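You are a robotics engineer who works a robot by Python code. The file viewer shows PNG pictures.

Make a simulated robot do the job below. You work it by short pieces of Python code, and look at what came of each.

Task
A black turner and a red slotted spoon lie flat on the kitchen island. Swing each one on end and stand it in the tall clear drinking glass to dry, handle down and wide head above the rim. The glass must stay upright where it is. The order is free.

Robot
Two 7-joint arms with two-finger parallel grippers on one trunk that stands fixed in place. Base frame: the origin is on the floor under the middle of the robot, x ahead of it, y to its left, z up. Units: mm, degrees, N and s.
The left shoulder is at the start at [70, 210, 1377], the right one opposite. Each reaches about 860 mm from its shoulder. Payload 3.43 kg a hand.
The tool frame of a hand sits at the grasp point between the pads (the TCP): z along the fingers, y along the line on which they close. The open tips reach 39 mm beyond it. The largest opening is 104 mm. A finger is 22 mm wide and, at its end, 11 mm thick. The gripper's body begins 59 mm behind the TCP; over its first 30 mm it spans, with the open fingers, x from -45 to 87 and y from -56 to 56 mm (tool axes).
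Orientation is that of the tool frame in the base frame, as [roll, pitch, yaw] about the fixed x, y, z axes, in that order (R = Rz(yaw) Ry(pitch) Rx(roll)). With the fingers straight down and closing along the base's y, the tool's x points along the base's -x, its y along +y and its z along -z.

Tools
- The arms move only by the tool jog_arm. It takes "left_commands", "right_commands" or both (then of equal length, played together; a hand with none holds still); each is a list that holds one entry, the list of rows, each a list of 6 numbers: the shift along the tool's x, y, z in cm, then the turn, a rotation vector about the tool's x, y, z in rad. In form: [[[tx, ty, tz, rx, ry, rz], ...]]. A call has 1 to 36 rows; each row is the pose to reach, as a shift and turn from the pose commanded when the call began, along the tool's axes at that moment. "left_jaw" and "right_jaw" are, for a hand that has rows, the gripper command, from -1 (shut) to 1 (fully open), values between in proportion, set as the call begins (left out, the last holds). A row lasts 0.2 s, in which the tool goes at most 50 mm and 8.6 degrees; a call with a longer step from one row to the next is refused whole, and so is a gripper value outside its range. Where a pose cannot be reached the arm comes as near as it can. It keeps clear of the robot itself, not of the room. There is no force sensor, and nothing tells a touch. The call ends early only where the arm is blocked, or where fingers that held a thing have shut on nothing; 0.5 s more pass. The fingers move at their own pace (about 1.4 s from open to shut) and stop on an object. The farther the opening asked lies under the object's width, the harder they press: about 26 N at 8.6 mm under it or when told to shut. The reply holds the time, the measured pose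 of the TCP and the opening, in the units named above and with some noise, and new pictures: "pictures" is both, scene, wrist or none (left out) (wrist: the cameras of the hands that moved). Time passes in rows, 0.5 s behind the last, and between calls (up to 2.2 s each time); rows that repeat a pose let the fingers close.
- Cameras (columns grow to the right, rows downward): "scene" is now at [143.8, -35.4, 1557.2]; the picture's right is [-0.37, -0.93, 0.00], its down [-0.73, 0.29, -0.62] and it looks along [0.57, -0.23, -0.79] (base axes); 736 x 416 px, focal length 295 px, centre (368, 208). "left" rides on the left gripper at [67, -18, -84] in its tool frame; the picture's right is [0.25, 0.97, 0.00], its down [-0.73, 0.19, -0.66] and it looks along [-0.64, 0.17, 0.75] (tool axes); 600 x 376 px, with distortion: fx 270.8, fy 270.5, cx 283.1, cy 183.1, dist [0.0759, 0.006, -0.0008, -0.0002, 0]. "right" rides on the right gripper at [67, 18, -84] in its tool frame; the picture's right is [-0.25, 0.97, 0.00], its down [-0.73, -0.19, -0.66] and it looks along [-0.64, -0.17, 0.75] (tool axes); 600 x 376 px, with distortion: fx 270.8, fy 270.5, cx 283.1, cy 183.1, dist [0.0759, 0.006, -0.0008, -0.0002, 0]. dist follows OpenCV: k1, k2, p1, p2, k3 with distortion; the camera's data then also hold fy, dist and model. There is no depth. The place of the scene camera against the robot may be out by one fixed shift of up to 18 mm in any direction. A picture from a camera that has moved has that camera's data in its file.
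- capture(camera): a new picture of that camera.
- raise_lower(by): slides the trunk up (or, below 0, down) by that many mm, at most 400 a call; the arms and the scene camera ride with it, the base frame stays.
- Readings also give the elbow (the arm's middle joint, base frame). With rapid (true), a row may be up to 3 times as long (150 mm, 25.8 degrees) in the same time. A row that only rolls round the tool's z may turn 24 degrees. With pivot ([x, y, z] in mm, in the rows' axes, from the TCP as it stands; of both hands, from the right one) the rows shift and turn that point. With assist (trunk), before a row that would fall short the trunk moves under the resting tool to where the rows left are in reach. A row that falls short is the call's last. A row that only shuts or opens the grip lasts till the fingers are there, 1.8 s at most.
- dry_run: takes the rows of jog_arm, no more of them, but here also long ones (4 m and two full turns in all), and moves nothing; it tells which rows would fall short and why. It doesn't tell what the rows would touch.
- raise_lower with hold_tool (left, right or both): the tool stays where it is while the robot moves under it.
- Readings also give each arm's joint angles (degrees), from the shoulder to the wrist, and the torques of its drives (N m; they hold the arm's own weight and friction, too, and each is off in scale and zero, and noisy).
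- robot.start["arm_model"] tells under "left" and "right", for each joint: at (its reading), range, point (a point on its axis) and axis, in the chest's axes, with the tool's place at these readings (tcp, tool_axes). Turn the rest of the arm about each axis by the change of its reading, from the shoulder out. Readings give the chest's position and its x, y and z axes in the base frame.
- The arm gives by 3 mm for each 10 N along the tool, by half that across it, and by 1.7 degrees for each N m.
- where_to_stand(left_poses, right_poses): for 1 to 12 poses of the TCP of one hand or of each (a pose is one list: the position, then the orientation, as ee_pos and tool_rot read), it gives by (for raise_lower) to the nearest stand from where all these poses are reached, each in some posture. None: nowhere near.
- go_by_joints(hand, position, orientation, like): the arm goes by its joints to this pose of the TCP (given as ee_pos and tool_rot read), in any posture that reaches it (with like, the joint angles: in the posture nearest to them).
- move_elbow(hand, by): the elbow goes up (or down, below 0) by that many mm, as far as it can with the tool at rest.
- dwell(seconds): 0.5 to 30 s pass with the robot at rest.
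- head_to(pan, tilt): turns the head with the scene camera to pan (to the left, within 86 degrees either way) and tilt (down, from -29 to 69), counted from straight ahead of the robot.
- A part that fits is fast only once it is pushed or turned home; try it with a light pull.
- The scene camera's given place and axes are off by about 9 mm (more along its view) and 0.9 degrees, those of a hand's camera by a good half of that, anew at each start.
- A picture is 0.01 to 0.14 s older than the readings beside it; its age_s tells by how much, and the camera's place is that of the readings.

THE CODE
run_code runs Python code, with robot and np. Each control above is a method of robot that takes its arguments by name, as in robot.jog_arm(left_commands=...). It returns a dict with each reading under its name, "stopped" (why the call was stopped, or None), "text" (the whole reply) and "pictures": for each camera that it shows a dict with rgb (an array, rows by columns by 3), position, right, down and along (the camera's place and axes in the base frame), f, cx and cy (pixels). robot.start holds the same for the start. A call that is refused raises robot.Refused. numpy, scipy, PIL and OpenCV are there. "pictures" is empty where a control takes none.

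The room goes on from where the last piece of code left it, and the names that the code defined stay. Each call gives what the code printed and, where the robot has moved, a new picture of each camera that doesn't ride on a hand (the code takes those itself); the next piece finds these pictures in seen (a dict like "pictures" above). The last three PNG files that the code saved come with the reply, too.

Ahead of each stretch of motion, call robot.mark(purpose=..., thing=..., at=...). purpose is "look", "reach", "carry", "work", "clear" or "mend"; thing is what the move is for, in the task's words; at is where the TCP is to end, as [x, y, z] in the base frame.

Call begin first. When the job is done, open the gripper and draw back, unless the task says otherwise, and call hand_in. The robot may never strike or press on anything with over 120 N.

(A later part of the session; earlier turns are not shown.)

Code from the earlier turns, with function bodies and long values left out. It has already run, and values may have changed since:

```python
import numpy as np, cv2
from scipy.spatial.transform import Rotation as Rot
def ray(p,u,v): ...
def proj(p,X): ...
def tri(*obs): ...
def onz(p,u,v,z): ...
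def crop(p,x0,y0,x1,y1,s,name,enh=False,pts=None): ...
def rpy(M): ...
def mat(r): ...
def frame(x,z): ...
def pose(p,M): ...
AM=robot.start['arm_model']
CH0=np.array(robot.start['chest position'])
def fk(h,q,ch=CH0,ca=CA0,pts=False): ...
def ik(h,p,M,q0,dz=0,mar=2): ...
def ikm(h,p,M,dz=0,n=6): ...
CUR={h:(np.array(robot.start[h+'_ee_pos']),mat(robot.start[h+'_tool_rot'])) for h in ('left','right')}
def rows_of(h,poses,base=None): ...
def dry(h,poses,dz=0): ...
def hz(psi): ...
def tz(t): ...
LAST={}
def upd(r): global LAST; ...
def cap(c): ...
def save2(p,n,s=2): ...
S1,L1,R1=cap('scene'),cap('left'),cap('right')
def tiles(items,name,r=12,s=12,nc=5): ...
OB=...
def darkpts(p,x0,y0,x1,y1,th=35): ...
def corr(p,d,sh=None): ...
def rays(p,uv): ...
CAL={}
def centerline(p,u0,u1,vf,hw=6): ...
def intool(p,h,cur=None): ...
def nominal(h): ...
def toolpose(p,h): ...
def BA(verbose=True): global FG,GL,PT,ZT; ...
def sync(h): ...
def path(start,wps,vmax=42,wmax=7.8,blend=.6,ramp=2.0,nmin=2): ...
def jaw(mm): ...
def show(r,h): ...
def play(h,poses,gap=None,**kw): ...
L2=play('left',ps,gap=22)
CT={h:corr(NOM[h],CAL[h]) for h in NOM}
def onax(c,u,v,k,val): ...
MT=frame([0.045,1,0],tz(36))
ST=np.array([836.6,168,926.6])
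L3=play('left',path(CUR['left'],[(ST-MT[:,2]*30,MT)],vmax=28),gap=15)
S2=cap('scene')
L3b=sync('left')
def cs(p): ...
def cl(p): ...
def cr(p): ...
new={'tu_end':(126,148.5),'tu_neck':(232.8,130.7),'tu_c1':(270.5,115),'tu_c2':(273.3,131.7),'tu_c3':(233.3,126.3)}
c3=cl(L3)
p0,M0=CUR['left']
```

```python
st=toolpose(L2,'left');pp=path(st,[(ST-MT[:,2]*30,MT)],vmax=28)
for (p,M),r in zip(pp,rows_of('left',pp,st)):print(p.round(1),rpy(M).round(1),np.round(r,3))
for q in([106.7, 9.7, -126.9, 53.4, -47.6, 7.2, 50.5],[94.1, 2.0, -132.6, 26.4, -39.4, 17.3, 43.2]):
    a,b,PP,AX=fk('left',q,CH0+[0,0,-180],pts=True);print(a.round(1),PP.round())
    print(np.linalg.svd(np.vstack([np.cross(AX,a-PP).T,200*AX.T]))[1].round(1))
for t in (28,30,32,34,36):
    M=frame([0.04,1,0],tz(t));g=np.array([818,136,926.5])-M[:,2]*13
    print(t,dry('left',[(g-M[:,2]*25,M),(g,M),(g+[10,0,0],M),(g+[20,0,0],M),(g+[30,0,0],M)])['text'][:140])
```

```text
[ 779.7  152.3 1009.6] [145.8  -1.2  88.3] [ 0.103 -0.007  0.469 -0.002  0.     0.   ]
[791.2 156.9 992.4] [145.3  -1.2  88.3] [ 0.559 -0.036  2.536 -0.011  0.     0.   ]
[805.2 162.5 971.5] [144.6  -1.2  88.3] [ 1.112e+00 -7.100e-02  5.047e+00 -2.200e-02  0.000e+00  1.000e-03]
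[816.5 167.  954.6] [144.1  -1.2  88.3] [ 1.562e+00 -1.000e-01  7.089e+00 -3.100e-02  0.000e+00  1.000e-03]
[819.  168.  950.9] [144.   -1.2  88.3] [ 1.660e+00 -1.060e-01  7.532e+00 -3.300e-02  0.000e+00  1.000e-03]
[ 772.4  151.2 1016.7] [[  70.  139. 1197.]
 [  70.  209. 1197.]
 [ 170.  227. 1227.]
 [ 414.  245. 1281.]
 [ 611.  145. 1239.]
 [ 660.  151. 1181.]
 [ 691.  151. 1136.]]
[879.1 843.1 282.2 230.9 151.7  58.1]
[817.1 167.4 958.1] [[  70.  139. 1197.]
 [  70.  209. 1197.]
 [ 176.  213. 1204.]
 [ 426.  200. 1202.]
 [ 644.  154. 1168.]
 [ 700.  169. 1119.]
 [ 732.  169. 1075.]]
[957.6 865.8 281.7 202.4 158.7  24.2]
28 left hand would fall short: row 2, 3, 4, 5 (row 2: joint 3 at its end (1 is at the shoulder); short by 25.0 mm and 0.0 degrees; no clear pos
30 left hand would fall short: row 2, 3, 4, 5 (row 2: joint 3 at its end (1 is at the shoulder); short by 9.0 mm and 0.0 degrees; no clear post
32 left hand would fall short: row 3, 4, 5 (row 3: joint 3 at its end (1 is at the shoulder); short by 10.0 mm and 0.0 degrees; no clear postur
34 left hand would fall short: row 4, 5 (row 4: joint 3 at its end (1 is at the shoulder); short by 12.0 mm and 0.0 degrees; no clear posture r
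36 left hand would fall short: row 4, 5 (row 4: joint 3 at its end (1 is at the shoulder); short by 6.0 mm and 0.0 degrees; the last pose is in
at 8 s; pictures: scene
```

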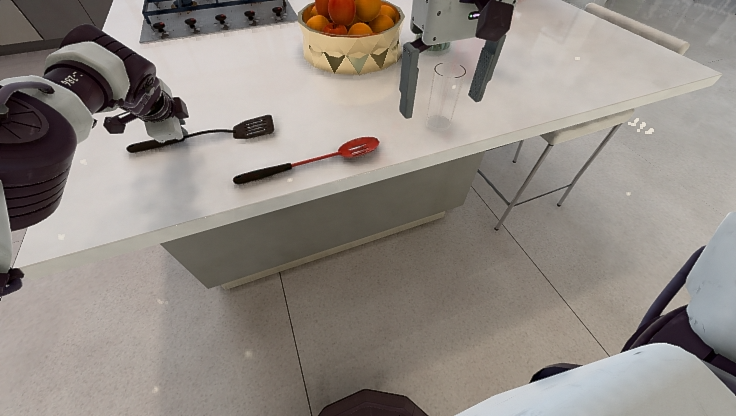

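```python
CUR['left']=(ST-MT[:,2]*30,MT)
MT=frame([0.04,1,0],tz(34));ST=np.array([818.2,136,926.5])
hov=ST-MT[:,2]*31+MT[:,1]*1
ps=path(CUR['left'],[(np.array([812,166,964.]),MT),(hov-MT[:,2]*9+[0,3,0],MT),(hov,MT)],vmax=13,ramp=1.5)
print(len(ps),dry('left',ps)['text'])
robot.mark(purpose='mend',thing='black turner',at=[float(v) for v in hov])
L4=play('left',ps);crop(L4,185,0,415,330,4,'b.png')
```

```text
6 every row is in reach
t 9.7 stopped None left [802.2 135.9 954.6] [145.9  -1.2  88. ] gap 14.9 q [96.6, 2.6, -128.4, 35.8, -43.7, 10.8, 45.5] tq [24.54, 0.16, 4.79, -3.86, 0.85, -0.35, -0.33] chest [4.1, -1.4, 1196.3]
at 10 s; pictures: scene, b.png
```

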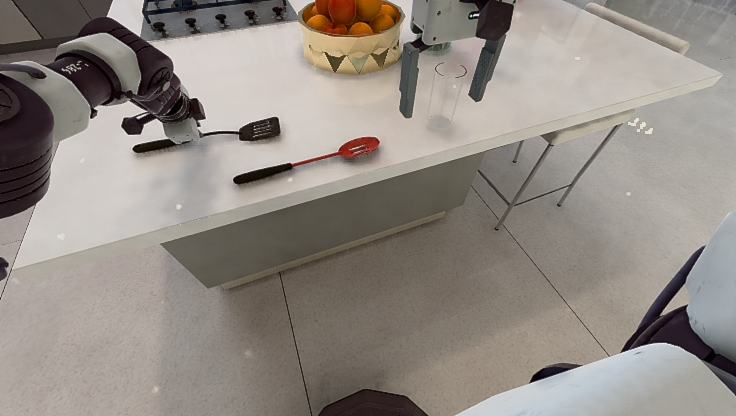

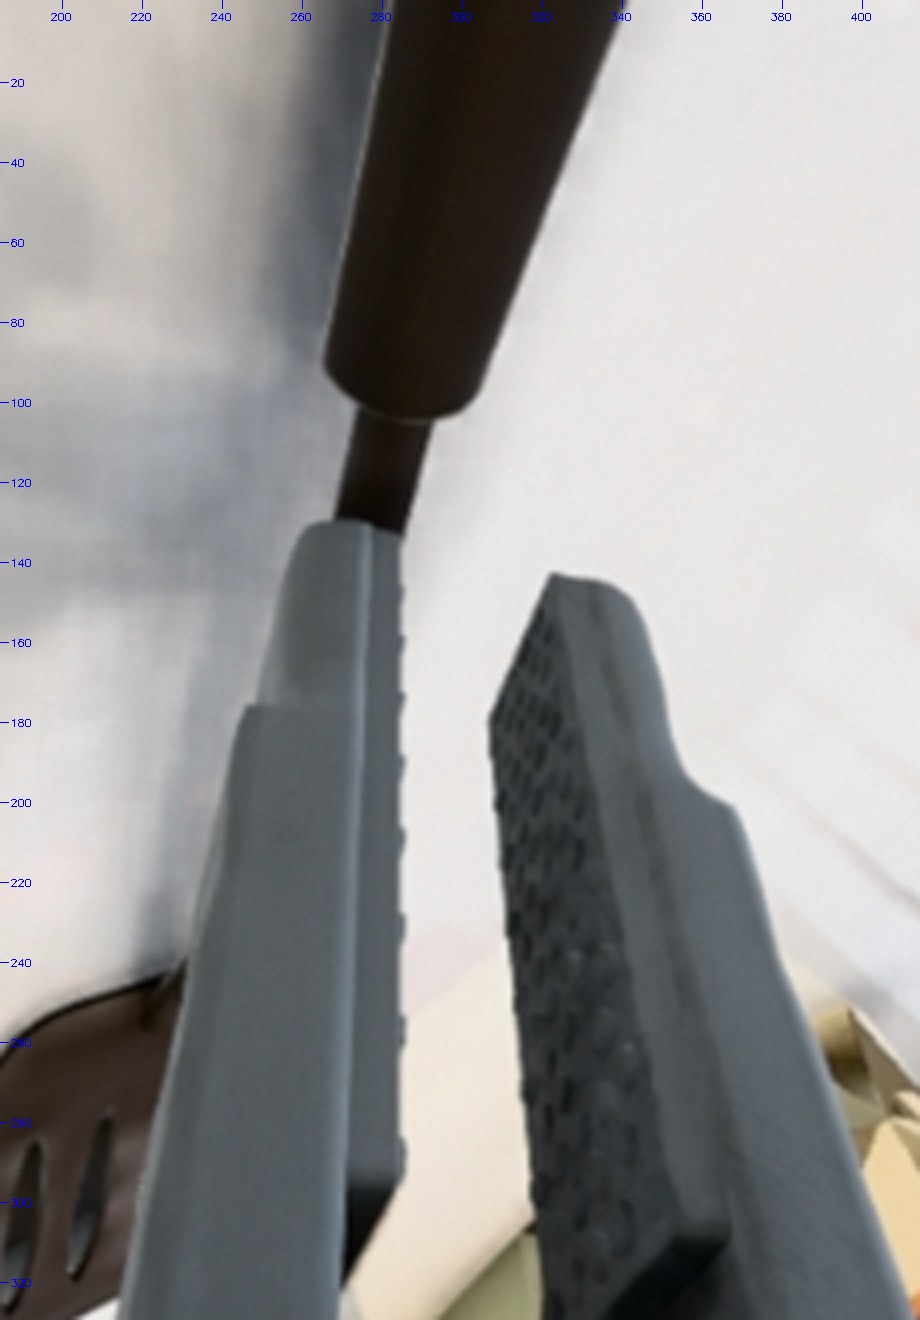

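```python
S3=cap('scene');crop(S3,95,80,295,170,8,'a.png')
def match(pa,pb,u,v,r,sr=25):
    A=cv2.resize(pa['rgb'],None,fx=4,fy=4,interpolation=cv2.INTER_CUBIC);B=cv2.resize(pb['rgb'],None,fx=4,fy=4,interpolation=cv2.INTER_CUBIC)
    u,v,r,sr=int(u*4),int(v*4),r*4,sr*4
    m=cv2.matchTemplate(B[v-r-sr:v+r+sr,u-r-sr:u+r+sr],A[v-r:v+r,u-r:u+r],cv2.TM_CCOEFF_NORMED);_,mx,_,loc=cv2.minMaxLoc(m)
    return (np.array(loc)-sr)/4,mx
for k,uv in new.items():
    d,mx=match(S2,S3,*uv,8);z=PT[k][2];a=onz(cs(S1),*OB[k]['S1'],z);b=onz(cs(S3),*(uv+d),z);print(k,round(mx,2),(b-a).round(1),(PT[k]+b-a).round(1))
c4=cl(L4);p0,M0=CUR['left']
for u,v,z in[(312,2,922),(298,50,922),(285.5,93,922.3),(283.5,104,924),(277,129,925)]:
    X=onz(c4,u,v,z);print(X.round(1),(M0.T@(X-p0)).round(1))
```

```text
tu_end 1.0 [-23.4 -44.6   0. ] [818.8 278.2 921.3]
tu_neck 0.99 [-31.3 -44.6  -0. ] [804.   48.9 912.4]
tu_c1 0.99 [-37.  -45.4   0. ] [825.4 -50.1 919.2]
tu_c2 0.99 [-35.7 -43.    0. ] [755.4 -42.7 918.9]
tu_c3 0.99 [-31.6 -45.8   0. ] [823.   44.9 910.7]
[814.  190.4 922. ] [ 54.2 -10.7  33.5]
[812.9 175.8 922. ] [ 39.5 -11.   32.9]
[811.5 159.6 922.3] [ 23.3 -11.4  31.9]
[810.4 155.8 924. ] [ 19.5 -11.2  29.9]
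[809.3 144.7 925. ] [  8.4 -11.1  28.5]
at 10 s; pictures: a.png
```

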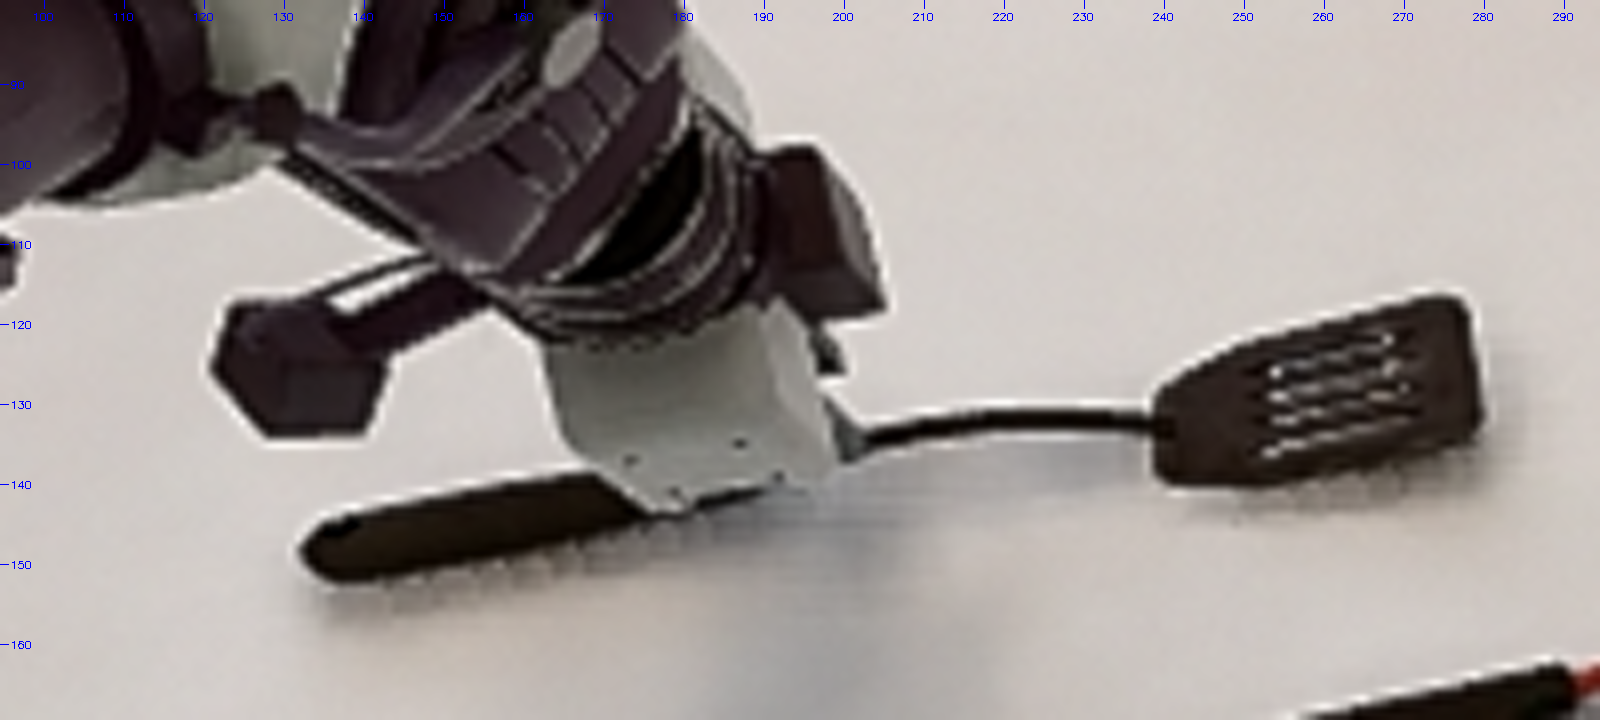

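```python
CUR['left']=(hov+[.4,0,.8],MT)
MT=frame([0.07,1,0],[np.sin(np.radians(32)),-0.07*np.sin(np.radians(32)),-np.cos(np.radians(32))]);ST=np.array([808.0,122,926.6])
hov=ST-MT[:,2]*31+MT[:,1]*0.5
ps=path(CUR['left'],[(CUR['left'][0]+[-2,0,7],MT),(hov-MT[:,2]*8,MT),(hov,MT)],vmax=11,ramp=1.5,blend=.4)
print(len(ps),dry('left',ps+[(ST-MT[:,2]*8,MT)])['text'],hov)
robot.mark(purpose='mend',thing='black turner',at=[float(v) for v in hov])
L5=play('left',ps);crop(L5,185,0,415,330,4,'b.png')
S4=cap('scene')
for k,uv in new.items():
    d,mx=match(S2,S4,*uv,8);z=PT[k][2];a=onz(cs(S1),*OB[k]['S1'],z);b=onz(cs(S4),*(uv+d),z);print(k,round(mx,2),(b-a).round(1),(PT[k]+b-a).round(1))
```

```text
5 every row is in reach [792.00649148 123.1195456  953.13684802]
t 11.0 stopped None left [791.3 123.3 952.1] [147.9  -0.   85.9] gap 14.9 q [97.4, 3.3, -126.8, 38.6, -44.7, 11.6, 44.7] tq [25.12, 0.29, 5.15, -3.87, 0.96, -0.51, -0.3] chest [4.6, -1.4, 1196.2]
tu_end 1.0 [-23.6 -44.9   0. ] [818.6 277.8 921.3]
tu_neck 0.99 [-30.5 -44.8   0. ] [804.8  48.6 912.4]
tu_c1 0.99 [-37.2 -45.5   0. ] [825.2 -50.1 919.2]
tu_c2 0.99 [-35.8 -43.1   0. ] [755.2 -42.8 918.9]
tu_c3 0.99 [-31.6 -45.3   0. ] [823.   45.4 910.7]
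at 11 s; pictures: scene, b.png
```

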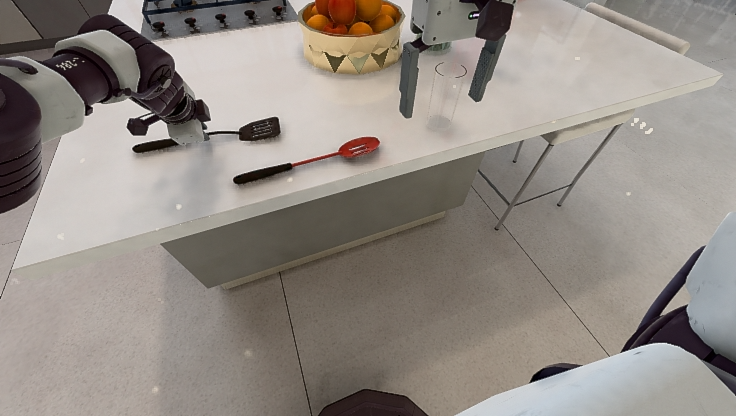

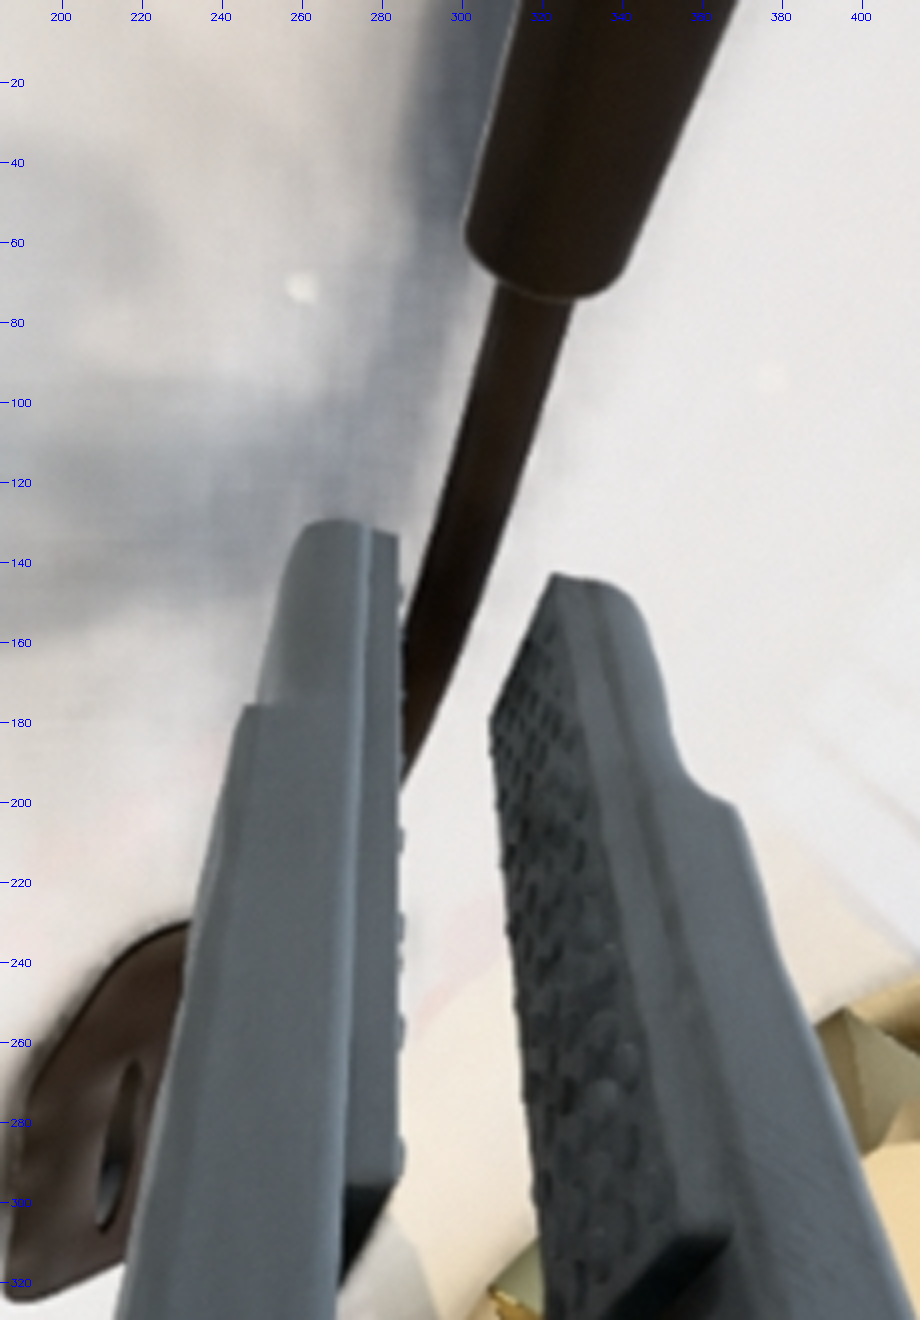

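```python
c5=cl(L5);p0,M0=CUR['left']
print(tri((c4,274,100.8),(c5,308.7,69.8)),tri((c4,293,104.3),(c5,328.5,74.2)))
for u,v,z in[(317,80,924.5),(311,100,925.3),(304.3,120,926),(297.7,140,926.5),(294.5,150,926.6)]:
    X=onz(c5,u,v,z);print(X.round(1),(M0.T@(X-p0)).round(1))
```

```text
(array([807. , 156.3, 921.7]), [0.1, 0.1]) (array([814.8, 155.7, 924.7]), [0.0, 0.0])
[810.  153.5 924.5] [31.4 -0.7 32.1]
[809.2 145.6 925.3] [23.5 -0.5 31.3]
[808.  136.7 926. ] [14.6 -0.5 30.5]
[807.1 126.8 926.5] [ 4.6 -0.5 29.9]
[806.8 121.2 926.6] [-1.  -0.3 29.9]
at 11 s; pictures: none, as the robot has not moved
```

```python
p0,M0=CUR['left'];g=p0+M0@[0,1,15.5]
robot.mark(purpose='reach',thing='black turner',at=[float(v) for v in g])
L6=play('left',path(CUR['left'],[(g,M0)],vmax=9,ramp=1.2));print(g);crop(L6,185,0,415,330,3,'a.png')
if np.linalg.norm(CUR['left'][0]-g)<3.5:
    CUR['left']=(g,M0)
    L7=play('left',[(g+M0@[0,-.3,.7],M0),(g+M0@[0,-.7,1.8],M0),(g+M0@[0,-1,2.5],M0)],gap=0);crop(L7,185,0,415,330,3,'b.png')
```

```text
t 12.8 stopped None left [800.7 125.4 940.9] [ 1.479e+02 -1.000e-01  8.600e+01] gap 14.9 q [94.5, 0.5, -128.9, 30.9, -43.4, 15.3, 43.1] tq [26.27, 0.57, 4.87, -3.76, 0.76, -0.56, -0.27] chest [4.5, -1.4, 1196.2]
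[800.37402428 122.6577671  939.4848762 ]
t 13.9 stopped None left [800.7 125.6 940.6] [147.8  -0.2  86. ] gap 9.1 q [94.3, 0.3, -129.0, 30.5, -43.3, 15.4, 43.0] tq [23.35, -0.76, 4.65, -3.57, 0.98, -0.27, -0.31] chest [4.0, -1.3, 1196.3]
at 14 s; pictures: scene, a.png, b.png
```

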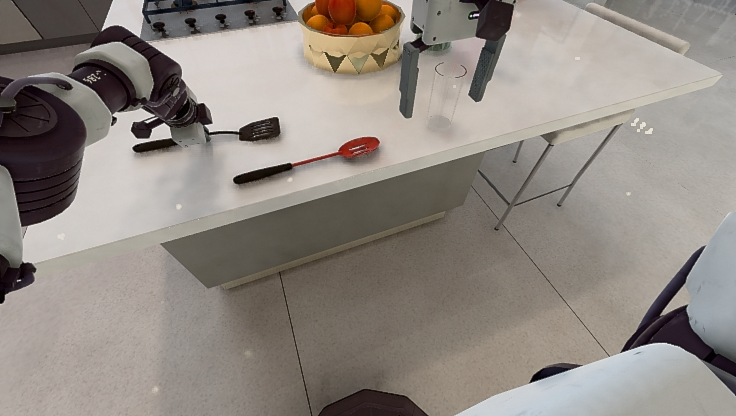

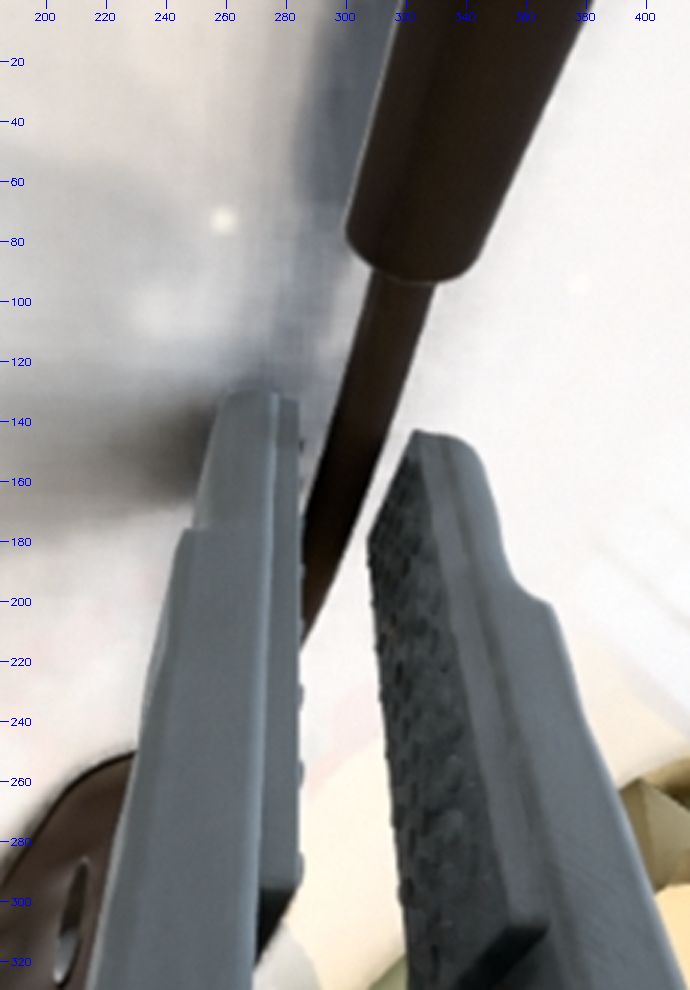

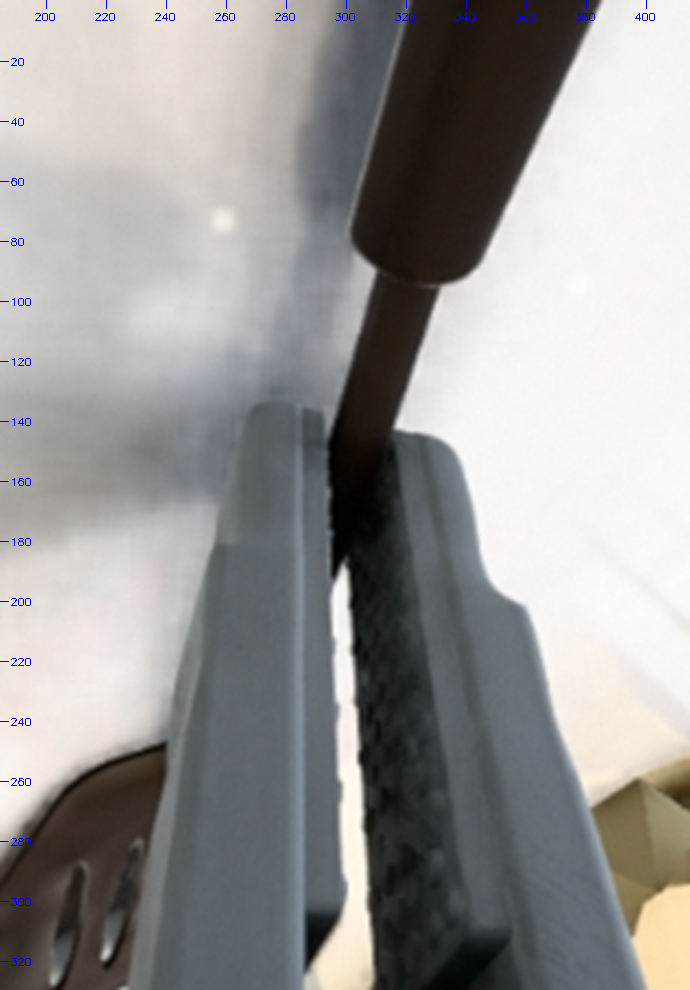

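```python
def ik(h,p,M,q0,dz=-180,it=150,k=.02):
    rg=np.array(AM[h]['range']);ch=CH0+[0,0,dz];q=np.array(q0,float);mid=rg.mean(1);hw=(rg[:,1]-rg[:,0])/2
    for i in range(it):
        a,b,PP,AX=fk(h,q,ch,pts=True)
        e=np.r_[p-a,200*Rot.from_matrix(M@b.T).as_rotvec()];J=np.vstack([np.cross(AX,a-PP).T,200*AX.T])
        Ji=J.T@np.linalg.inv(J@J.T+100*np.eye(6));dq=Ji@e
        if i<it-10:dq+=(np.eye(7)-np.linalg.pinv(J)@J)@(-k*10*((q-mid)/hw)**7)
        dq*=min(1,.15/np.abs(dq).max());q=np.clip(q+np.degrees(dq),rg[:,0]+1,rg[:,1]-1)
    return q,np.linalg.norm(e),PP[3]
up=[0,0,1]
seq=[('pre',np.array([680,-130,1305])-hz(28)*110,frame(up,hz(28))),('ho',np.array([680,-130,1305]),frame(up,hz(28))),
('over',np.array([680,-440,1350]),frame(up,hz(40))),('in',np.array([695,-460,1195]),frame(up,hz(40))),('back',np.array([620,-520,1200]),frame(up,hz(40))),
('mid',np.array([560,-330,1150]),frame([.3,-.6,.7],[.8,.1,-.6])),
('sp_pre',np.array([640,-110,1000]),frame([0,-1,0],[0,0,-1])),('sp',np.array([640,-110,935]),frame([0,-1,0],[0,0,-1])),('lift',np.array([640,-130,1050]),frame([0,-1,0],[0,0,-1])),
('mid',np.array([630,-250,1200]),frame([.3,-.67,.67],[.67,-.33,-.67])),
('over',np.array([640,-410,1260]),frame(up,hz(-20))),('in',np.array([630,-400,1110]),frame(up,hz(-20))),('back',np.array([570,-380,1110]),frame(up,hz(-20)))]
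q=[100,20,-90,100,0,-40,-85]
for n,p,M in seq:
    q,e,el=ik('right',p,M,q);print(n,q.round(),round(e,1),el.round())
q=LAST['left_joint angles']
for p,M in[(np.array([760,100,1020]),MT),(np.array([680,-130,1180])-16*hz(-30),frame([0,0,-1],hz(-30)))]:
    q,e,el=ik('left',p,M,q);print('L',q.round(),round(e,1),el.round())
L7b=sync('left');print(CUR['left'][0]);crop(L7b,185,0,415,330,3,'b.png')
print(dry('left',[(np.array([780,120,1000]),MT),(p,M)])['text'])
```

```text
pre [100.  63. -73. 125. -30. -29. -69.] 0.0 [ 251. -514. 1237.]
ho [ 94.  47. -70. 105. -26. -28. -81.] 0.0 [ 332. -449. 1224.]
over [ 108.   61.  -80.   54.  -34.   44. -101.] 0.0 [ 257. -505. 1265.]
in [ 85.  64. -78.  56. -12.  48. -99.] 0.0 [ 252. -516. 1187.]
back [ 83.  76. -77.  62. -11.  54. -98.] 0.0 [ 186. -546. 1190.]
mid [118.  69. -95. 122. -65. -18.  -5.] 0.0 [ 207. -531. 1266.]
sp_pre [ 109.    1. -129.   49.  -72.   39.   48.] 0.0 [ 413. -191. 1292.]
sp [ 101.    2. -124.   47.  -72.   30.   47.] 0.0 [ 423. -197. 1246.]
lift [ 114.    1. -134.   49.  -73.   47.   45.] 0.0 [ 402. -194. 1325.]
mid [ 137.   24. -125.   99.  -75.   -9.   31.] 0.0 [ 312. -334. 1427.]
over [ 98.  68. -80. 113. -33. -63. -69.] 0.0 [ 231. -526. 1224.]
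in [  69.   65.  -91.  114.   48.  -62. -126.] 0.0 [ 234. -519. 1133.]
back [  32.   54.  -47.  128.   67.  -61. -171.] 0.0 [ 206. -485. 1016.]
L [ 99.   8. -98.  45. -64.  -7.  33.] 0.0 [ 422.  227. 1245.]
L [ 74.  13. -73.  96.   3. -51.  68.] 0.0 [ 412.  258. 1109.]
[800.70680152 125.58954606 940.61775085]
every row is in reach
at 14 s; pictures: scene, b.png
```

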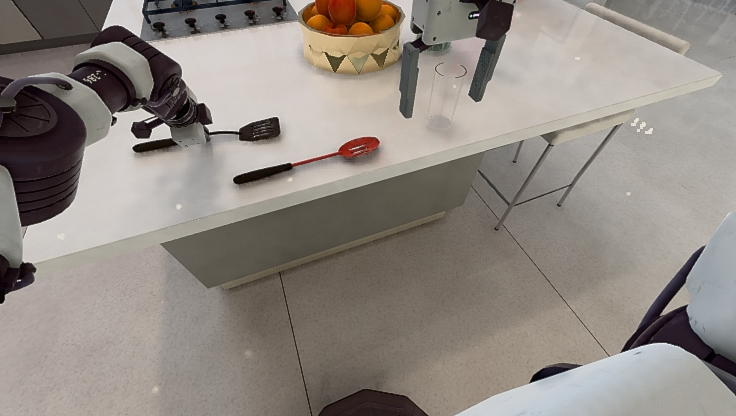

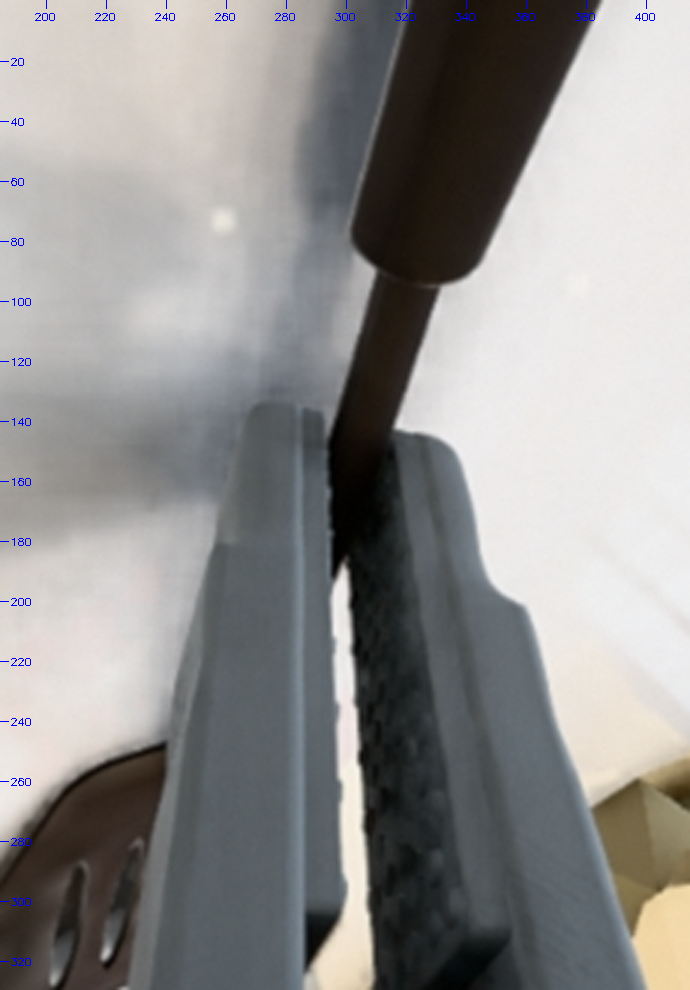

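```python
CUR['left']=(g+M0@[0,-1,2.5],M0)
robot.mark(purpose='carry',thing='black turner',at=[666,-122,1180])
L8=play('left',path(CUR['left'],[(CUR['left'][0]+[-15,-5,55],M0)],vmax=20,ramp=1.5));save2(L8,'b.png')
```

```text
t 16.1 stopped None left [783.5 120.3 993.9] [147.9  -0.2  85.9] gap 9.1 q [102.0, 4.7, -123.8, 43.2, -49.2, 10.7, 44.8] tq [25.61, 0.57, 5.59, -3.83, 1.07, -0.43, -0.35] chest [5.1, -1.6, 1197.1]
at 16 s; pictures: scene, b.png
```

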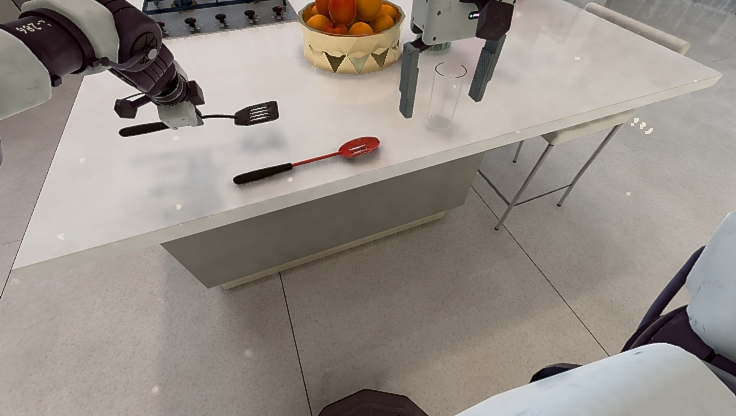

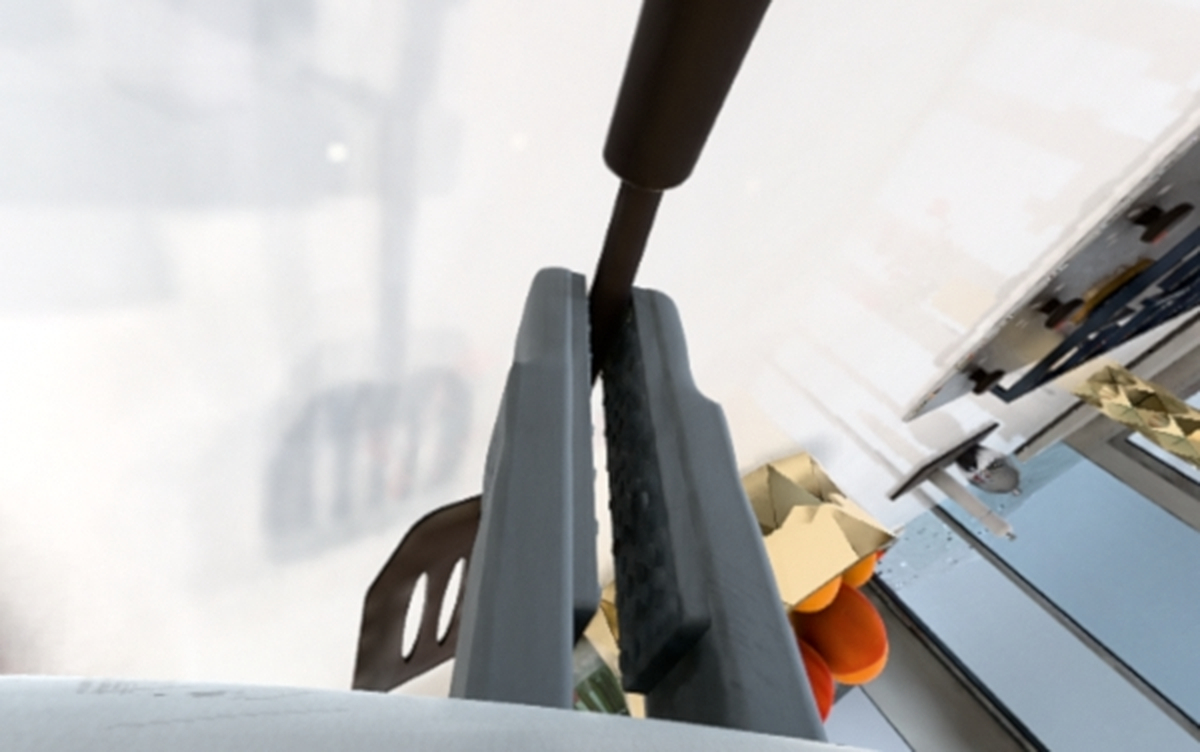

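```python
robot.mark(purpose='look',thing='drinking glass',at=[float(v) for v in CUR['left'][0]])
r=upd(robot.head_to(pan=-22,tilt=24));S5=cap('scene');save2(S5,'a.png');print(r['left_finger_gap'],S5['position'])
```

```text
9.1 [ 168.4  -46.5 1429.5]
at 17 s; pictures: scene, a.png
```

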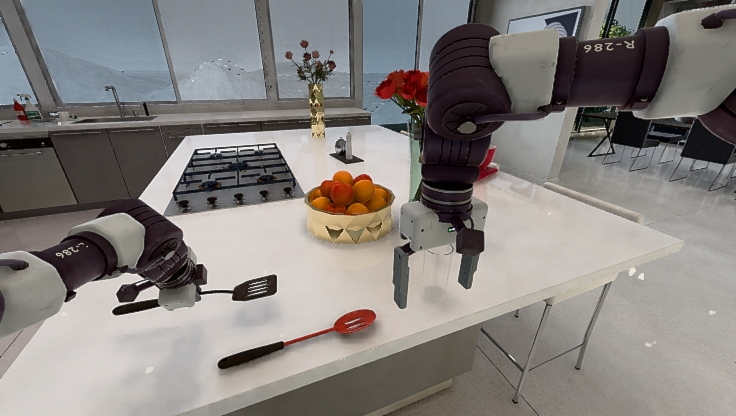

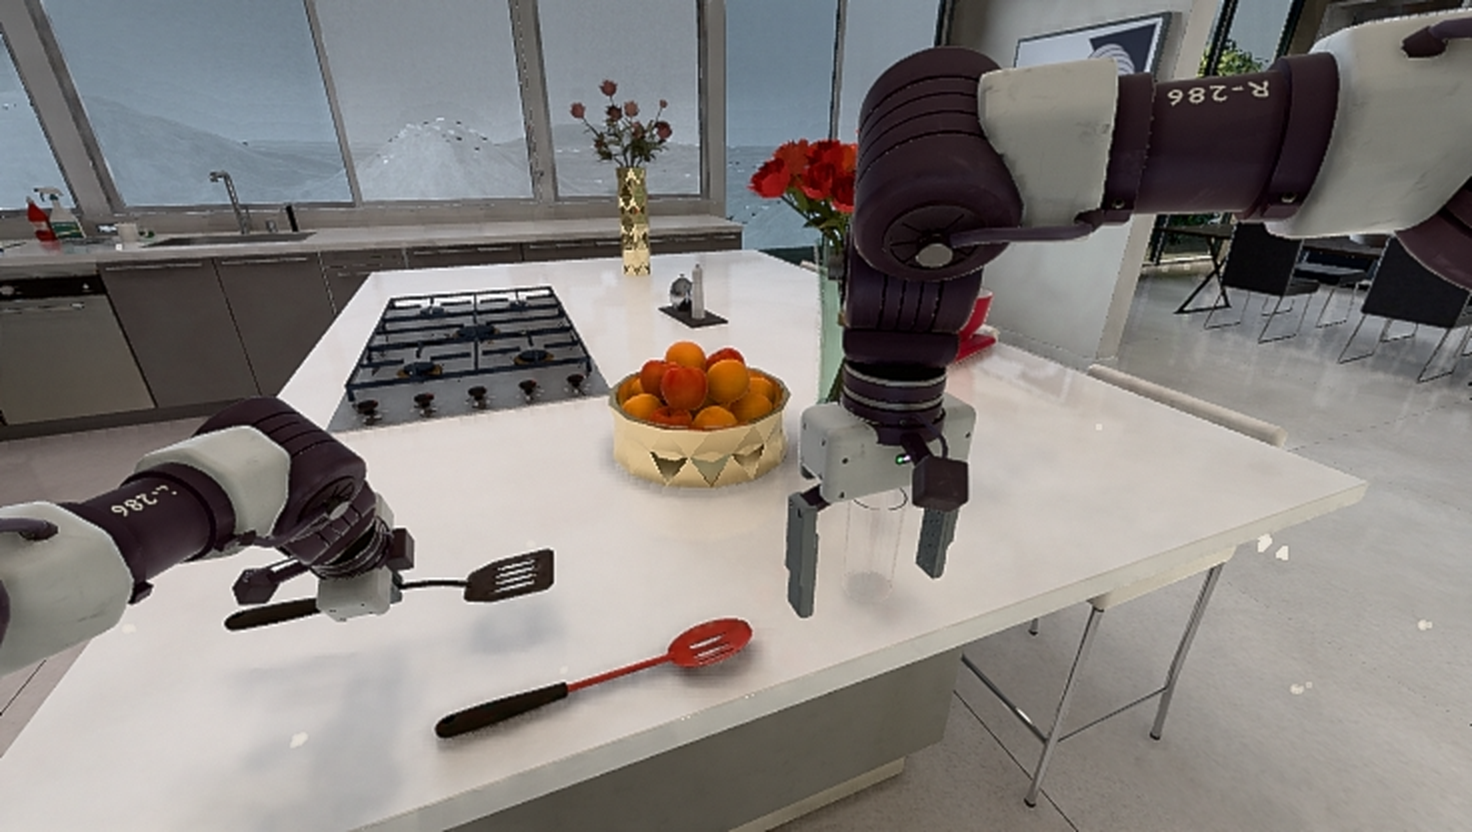

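```python
q0=np.array(LAST['right_joint angles'])
for p in [np.array([680,-130,1305])-hz(28)*130,np.array([590,-260,1305]),np.array([600,-350,1305])]:
    q1,e,el=ik('right',p,frame(up,hz(28)),[100,63,-73,125,-30,-29,-69]);print(p.round(),q1.round())
    a0=fk('right',q0,CH0+[0,0,-180])[0];d=(p-a0)/np.linalg.norm(p-a0)
    for s in np.linspace(0,1,9):
        a,b,PP,AX=fk('right',q0+(q1-q0)*s,CH0+[0,0,-180],pts=True);print('  ',a.round(),b[:,2].round(1),PP[3].round(),round(np.linalg.norm(np.cross(a-a0,d))))
```

```text
[ 565. -191. 1305.] [ 96.  66. -66. 128. -34. -29. -67.]
   [ 458. -267. 1164.] [ 0.  0. -1.] [ 251. -396. 1441.] 0
   [ 460. -359. 1199.] [ 0.3 -0.  -1. ] [ 169. -449. 1441.] 98
   [ 451. -428. 1210.] [ 0.5  0.  -0.9] [ 100. -495. 1409.] 165
   [ 451. -467. 1201.] [ 0.6  0.1 -0.8] [  58. -530. 1353.] 196
   [ 470. -468. 1187.] [ 0.8  0.1 -0.6] [  48. -553. 1288.] 196
   [ 506. -433. 1186.] [ 0.9  0.2 -0.5] [  73. -564. 1232.] 173
   [ 543. -368. 1208.] [ 0.9  0.3 -0.3] [ 122. -562. 1198.] 134
   [ 566. -283. 1252.] [ 0.9  0.4 -0.1] [ 183. -547. 1196.] 76
   [ 565. -191. 1305.] [ 0.9  0.5 -0. ] [ 239. -522. 1228.] 0
[ 590 -260 1305] [ 93.  72. -67. 118. -27. -15. -76.]
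   [ 458. -267. 1164.] [ 0.  0. -1.] [ 251. -396. 1441.] 0
   [ 463. -353. 1202.] [ 0.3  0.  -1. ] [ 172. -445. 1444.] 90
   [ 456. -422. 1219.] [ 0.5  0.  -0.9] [ 103. -488. 1416.] 162
   [ 455. -467. 1217.] [ 0.6  0.1 -0.8] [  57. -523. 1366.] 205
   [ 470. -480. 1206.] [ 0.8  0.2 -0.6] [  41. -548. 1306.] 215
   [ 501. -461. 1203.] [ 0.9  0.2 -0.5] [  56. -562. 1249.] 196
   [ 541. -413. 1218.] [ 0.9  0.3 -0.3] [  95. -565. 1210.] 151
   [ 574. -342. 1254.] [ 0.9  0.4 -0.1] [ 149. -557. 1198.] 84
   [ 590. -260. 1305.] [ 0.9  0.5 -0. ] [ 203. -539. 1217.] 0
[ 600 -350 1305] [ 92.  79. -67. 107. -24.   1. -83.]
   [ 458. -267. 1164.] [ 0.  0. -1.] [ 251. -396. 1441.] 0
   [ 464. -348. 1207.] [ 0.2  0.  -1. ] [ 174. -441. 1447.] 67
   [ 458. -419. 1231.] [ 0.4  0.1 -0.9] [ 105. -482. 1424.] 131
   [ 454. -470. 1236.] [ 0.6  0.1 -0.8] [  56. -515. 1379.] 178
   [ 463. -496. 1229.] [ 0.8  0.2 -0.6] [  33. -541. 1323.] 198
   [ 489. -495. 1223.] [ 0.9  0.3 -0.5] [  39. -558. 1267.] 187
   [ 528. -467. 1231.] [ 0.9  0.3 -0.3] [  69. -565. 1225.] 148
   [ 569. -416. 1259.] [ 0.9  0.4 -0.1] [ 115. -563. 1205.] 83
   [ 600. -350. 1305.] [ 0.9  0.5 -0. ] [ 165. -553. 1212.] 0
at 17 s; pictures: none, as the robot has not moved
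```

```python
pR=np.array([680,-130,1305])-hz(28)*130;MR=frame(up,hz(28));o=rpy(MR);print(o,np.abs(mat(o)-MR).max())
robot.mark(purpose='reach',thing='black turner',at=[float(v) for v in pR])
try:
    r=upd(robot.go_by_joints(hand='right',position=[float(v) for v in pR],orientation=[float(v) for v in o],like=[96,66,-66,128,-34,-29,-67]))
    R3=sync('right');sync('left');show(r,'right');save2(R3,'a.png');print(r['left_finger_gap'])
except robot.Refused as e: print('refused',e)
```

```text
[-152.  -90.    0.] 2.7755575615628914e-16
t 24.1 stopped None right [ 563.8 -190.4 1305.7] [-138.5  -89.8  -13.6] gap 104.2 q [141.6, 63.5, -126.3, 129.1, -9.4, -28.6, -63.3] tq [12.71, -8.35, 7.22, -3.39, 2.05, -0.56, 0.11] chest [4.8, -2.0, 1197.4]
9.1
at 24 s; pictures: scene, a.png
```

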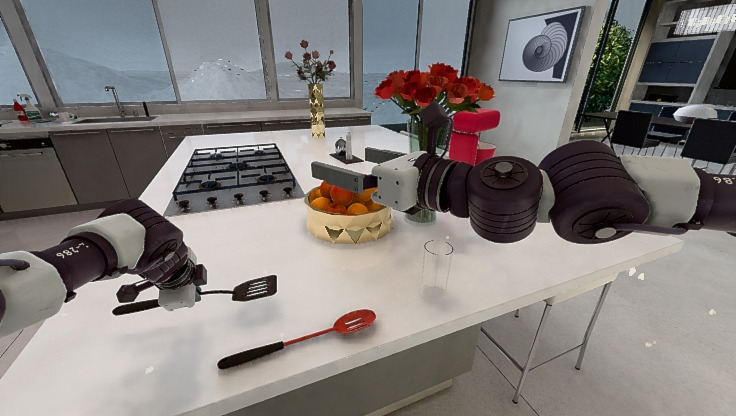

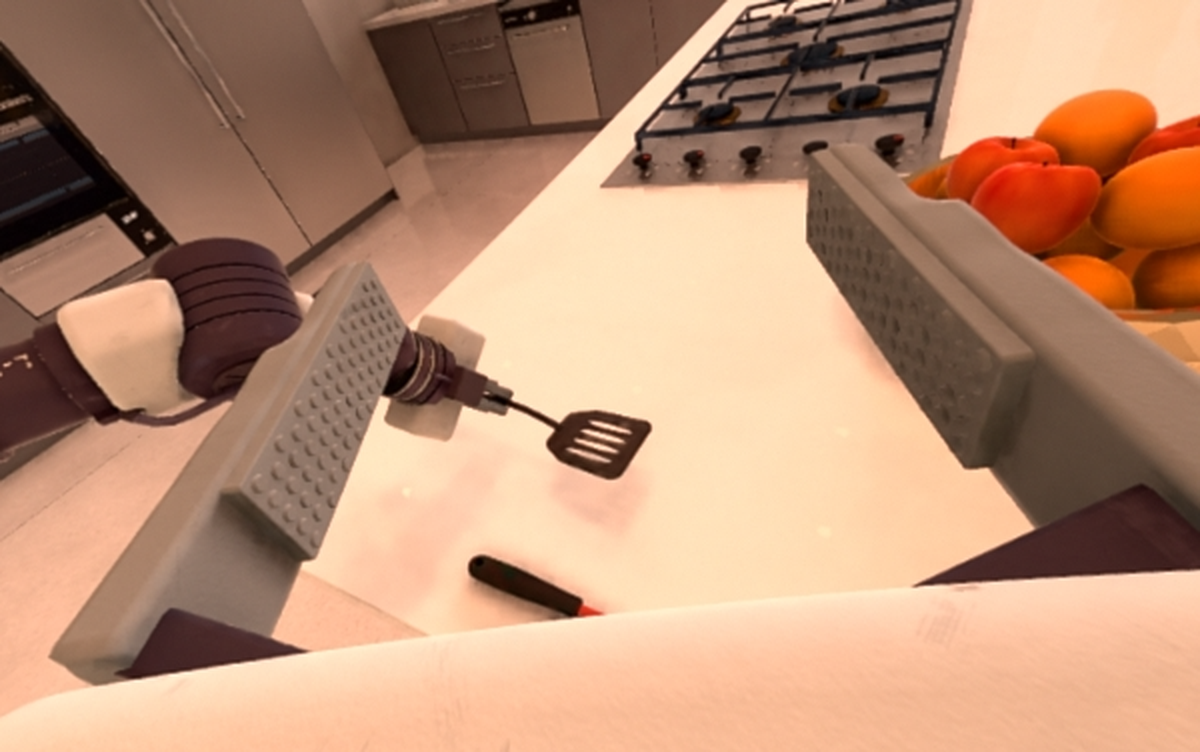

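```python
pg,Mg=toolpose(L7b,'left')
TW={'end':[818.6,277.8,921.3],'h2':[811.3,156.5,922.3],'neck':[804,48.6,913.5],'c1':[825.2,-50.1,919.2],'c2':[755.2,-42.8,918.9],'c3':[823,45.4,912]}
TU={k:Mg.T@(np.array(v)-pg)+[0,.7,-.7] for k,v in TW.items()}
for k in TU:print(k,TU[k].round(1))
S6=cap('scene');p0,M0=CUR['left'];X=np.array([p0+M0@v for v in TU.values()])
crop(S6,100,255,300,330,8,'a.png',pts=proj(cs(S6),X));crop(R3,230,180,340,250,10,'b.png',pts=proj(cr(R3),X))
print(dry('right',[(p,M) for n,p,M in seq[1:]])['text'])
ML=frame([0,0,-1],hz(-30));pL=np.array([680,-130,1180])-16*hz(-30)
ps=path(CUR['left'],[(pL,ML)],vmax=40,wmax=7.5);print(len(ps),dry('left',ps)['text'])
for p,M in ps:print(p.round(),(p+M@TU['end']).round(),(CUR['right'][1].T@(p+M@TU['c2']-CUR['right'][0])).round(),(CUR['right'][1].T@(p+M@TU['c1']-CUR['right'][0])).round())
```

```text
end [153.   -3.7  19.9]
h2 [31.5 -2.  19.4]
neck [-76.7  -6.3  26.7]
c1 [-173.6   20.6   36.5]
c2 [-171.2  -39.1   -0.7]
c3 [-78.5   9.1  38.1]
every row is in reach
15 every row is in reach
[782. 117. 996.] [799. 269. 974.] [-326.  -40.  219.] [-325.   -1.  278.]
[ 774.  101. 1008.] [788. 251. 972.] [-298.  -26.  208.] [-295.   11.  268.]
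[ 765.   83. 1022.] [775. 227. 969.] [-264.  -11.  196.] [-259.   24.  258.]
[ 756.   64. 1037.] [763. 201. 966.] [-231.    2.  185.] [-224.   33.  248.]
[ 747.   45. 1051.] [752. 174. 965.] [-197.   12.  175.] [-188.   40.  238.]
[ 738.   27. 1065.] [741. 144. 965.] [-164.   19.  164.] [-154.   45.  229.]
[ 729.    8. 1080.] [731. 113. 966.] [-132.   24.  155.] [-122.   47.  221.]
[ 720.  -10. 1094.] [722.  80. 969.] [-101.   27.  145.] [-91.  46. 212.]
[ 711.  -29. 1108.] [713.  45. 973.] [-72.  28. 136.] [-62.  43. 204.]
[ 702.  -48. 1123.] [705.  10. 980.] [-44.  27. 127.] [-35.  39. 196.]
[ 693.  -66. 1137.] [698. -26. 988.] [-18.  24. 118.] [-10.  33. 187.]
[ 684.  -85. 1151.] [692. -62. 999.] [  6.  20. 108.] [ 12.  25. 178.]
[ 675. -104. 1166.] [ 686.  -99. 1012.] [27. 14. 99.] [ 32.  17. 169.]
[ 668. -119. 1177.] [ 682. -129. 1024.] [43.  9. 91.] [ 46.   9. 161.]
[ 666. -122. 1180.] [ 682. -135. 1027.] [46.  8. 89.] [ 48.   7. 159.]
at 24 s; pictures: scene, a.png, b.png
```

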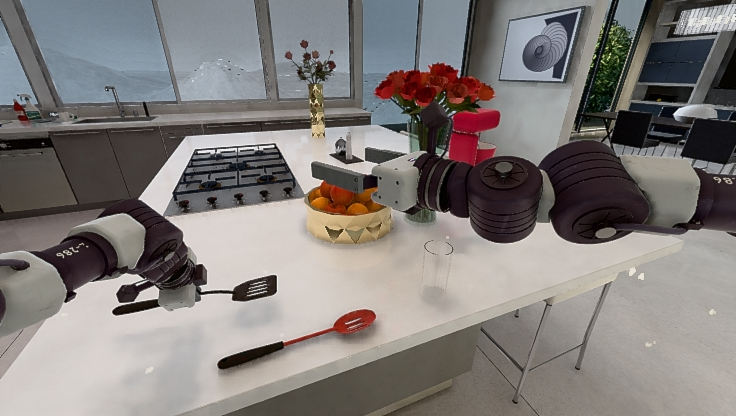

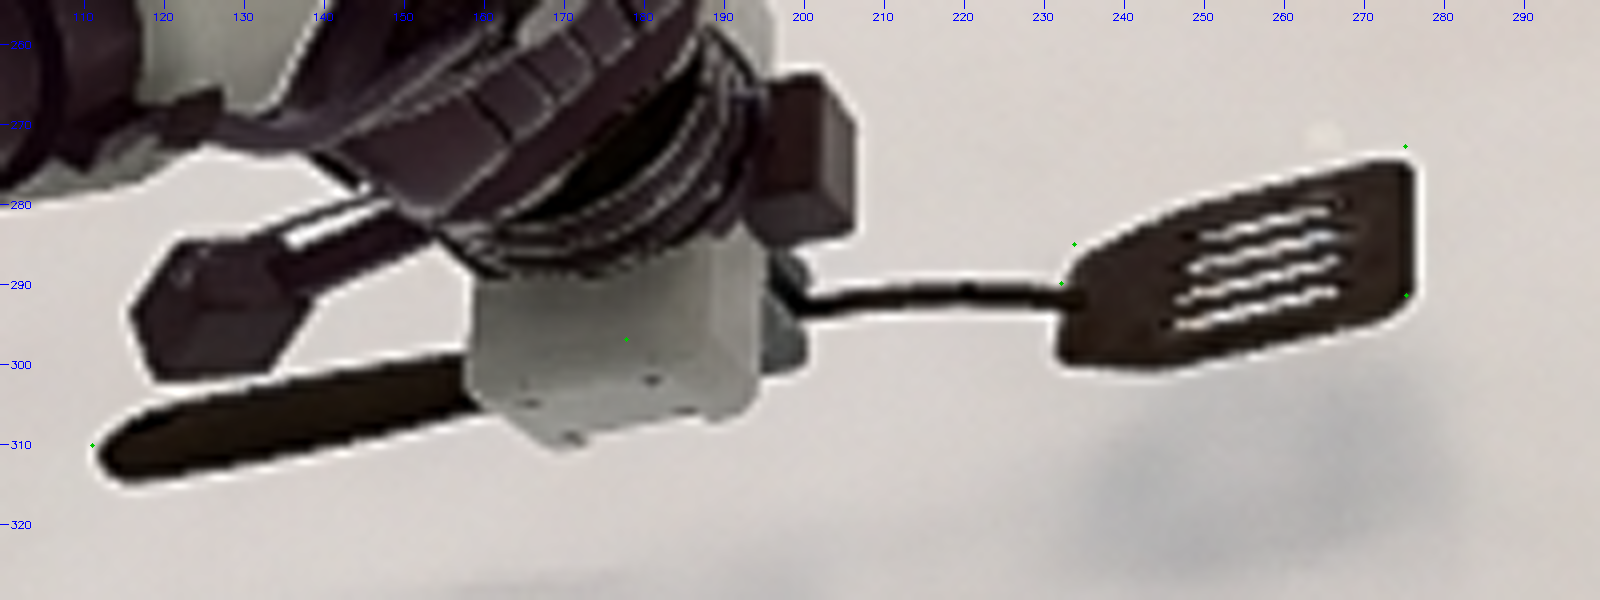

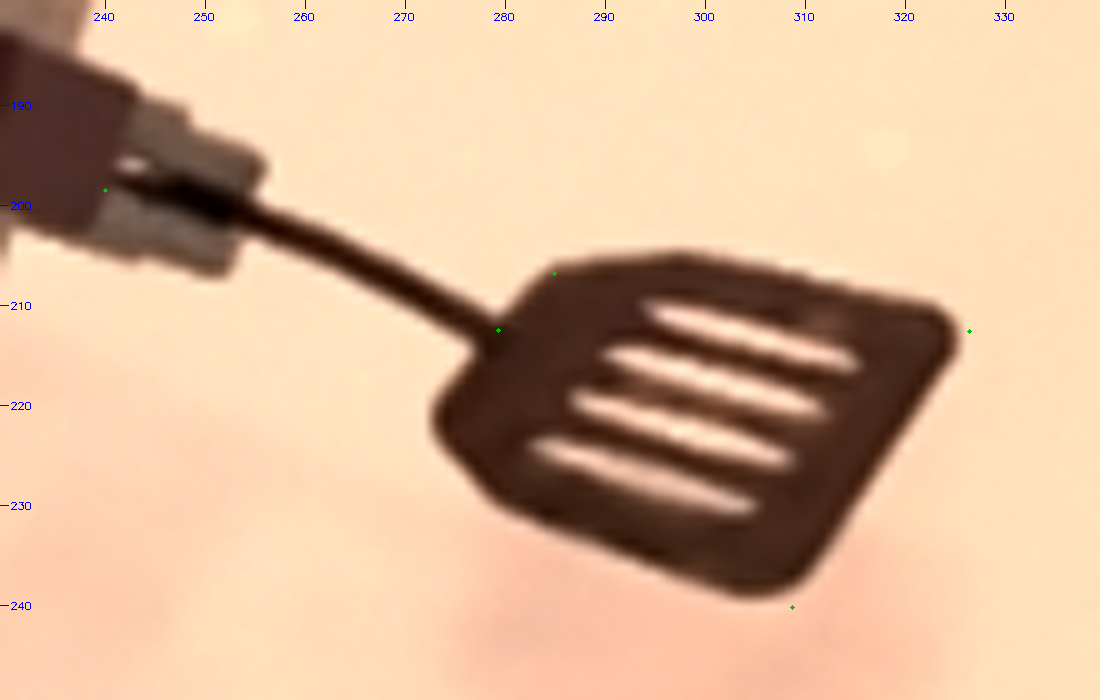

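```python
robot.mark(purpose='carry',thing='black turner',at=[float(v) for v in pL])
L9=play('left',ps);R4=sync('right');S7=cap('scene')
p0,M0=CUR['left'];X=np.array([p0+M0@v for v in TU.values()])
save2(L9,'a.png');crop(R4,100,0,500,376,3,'b.png',pts=proj(cr(R4),X));crop(S7,220,90,440,330,5,'c.png',pts=proj(cs(S7),X))
```

```text
t 28.3 stopped None left [ 668.4 -123.2 1179.4] [ -80.4   89.6 -110.4] gap 9.1 q [87.6, 14.7, -90.8, 97.3, 4.9, -52.3, 85.7] tq [22.27, 0.76, 11.84, 0.38, 1.99, 0.12, -0.23] chest [4.7, -2.0, 1197.1]
at 28 s; pictures: scene, a.png, b.png, c.png
```

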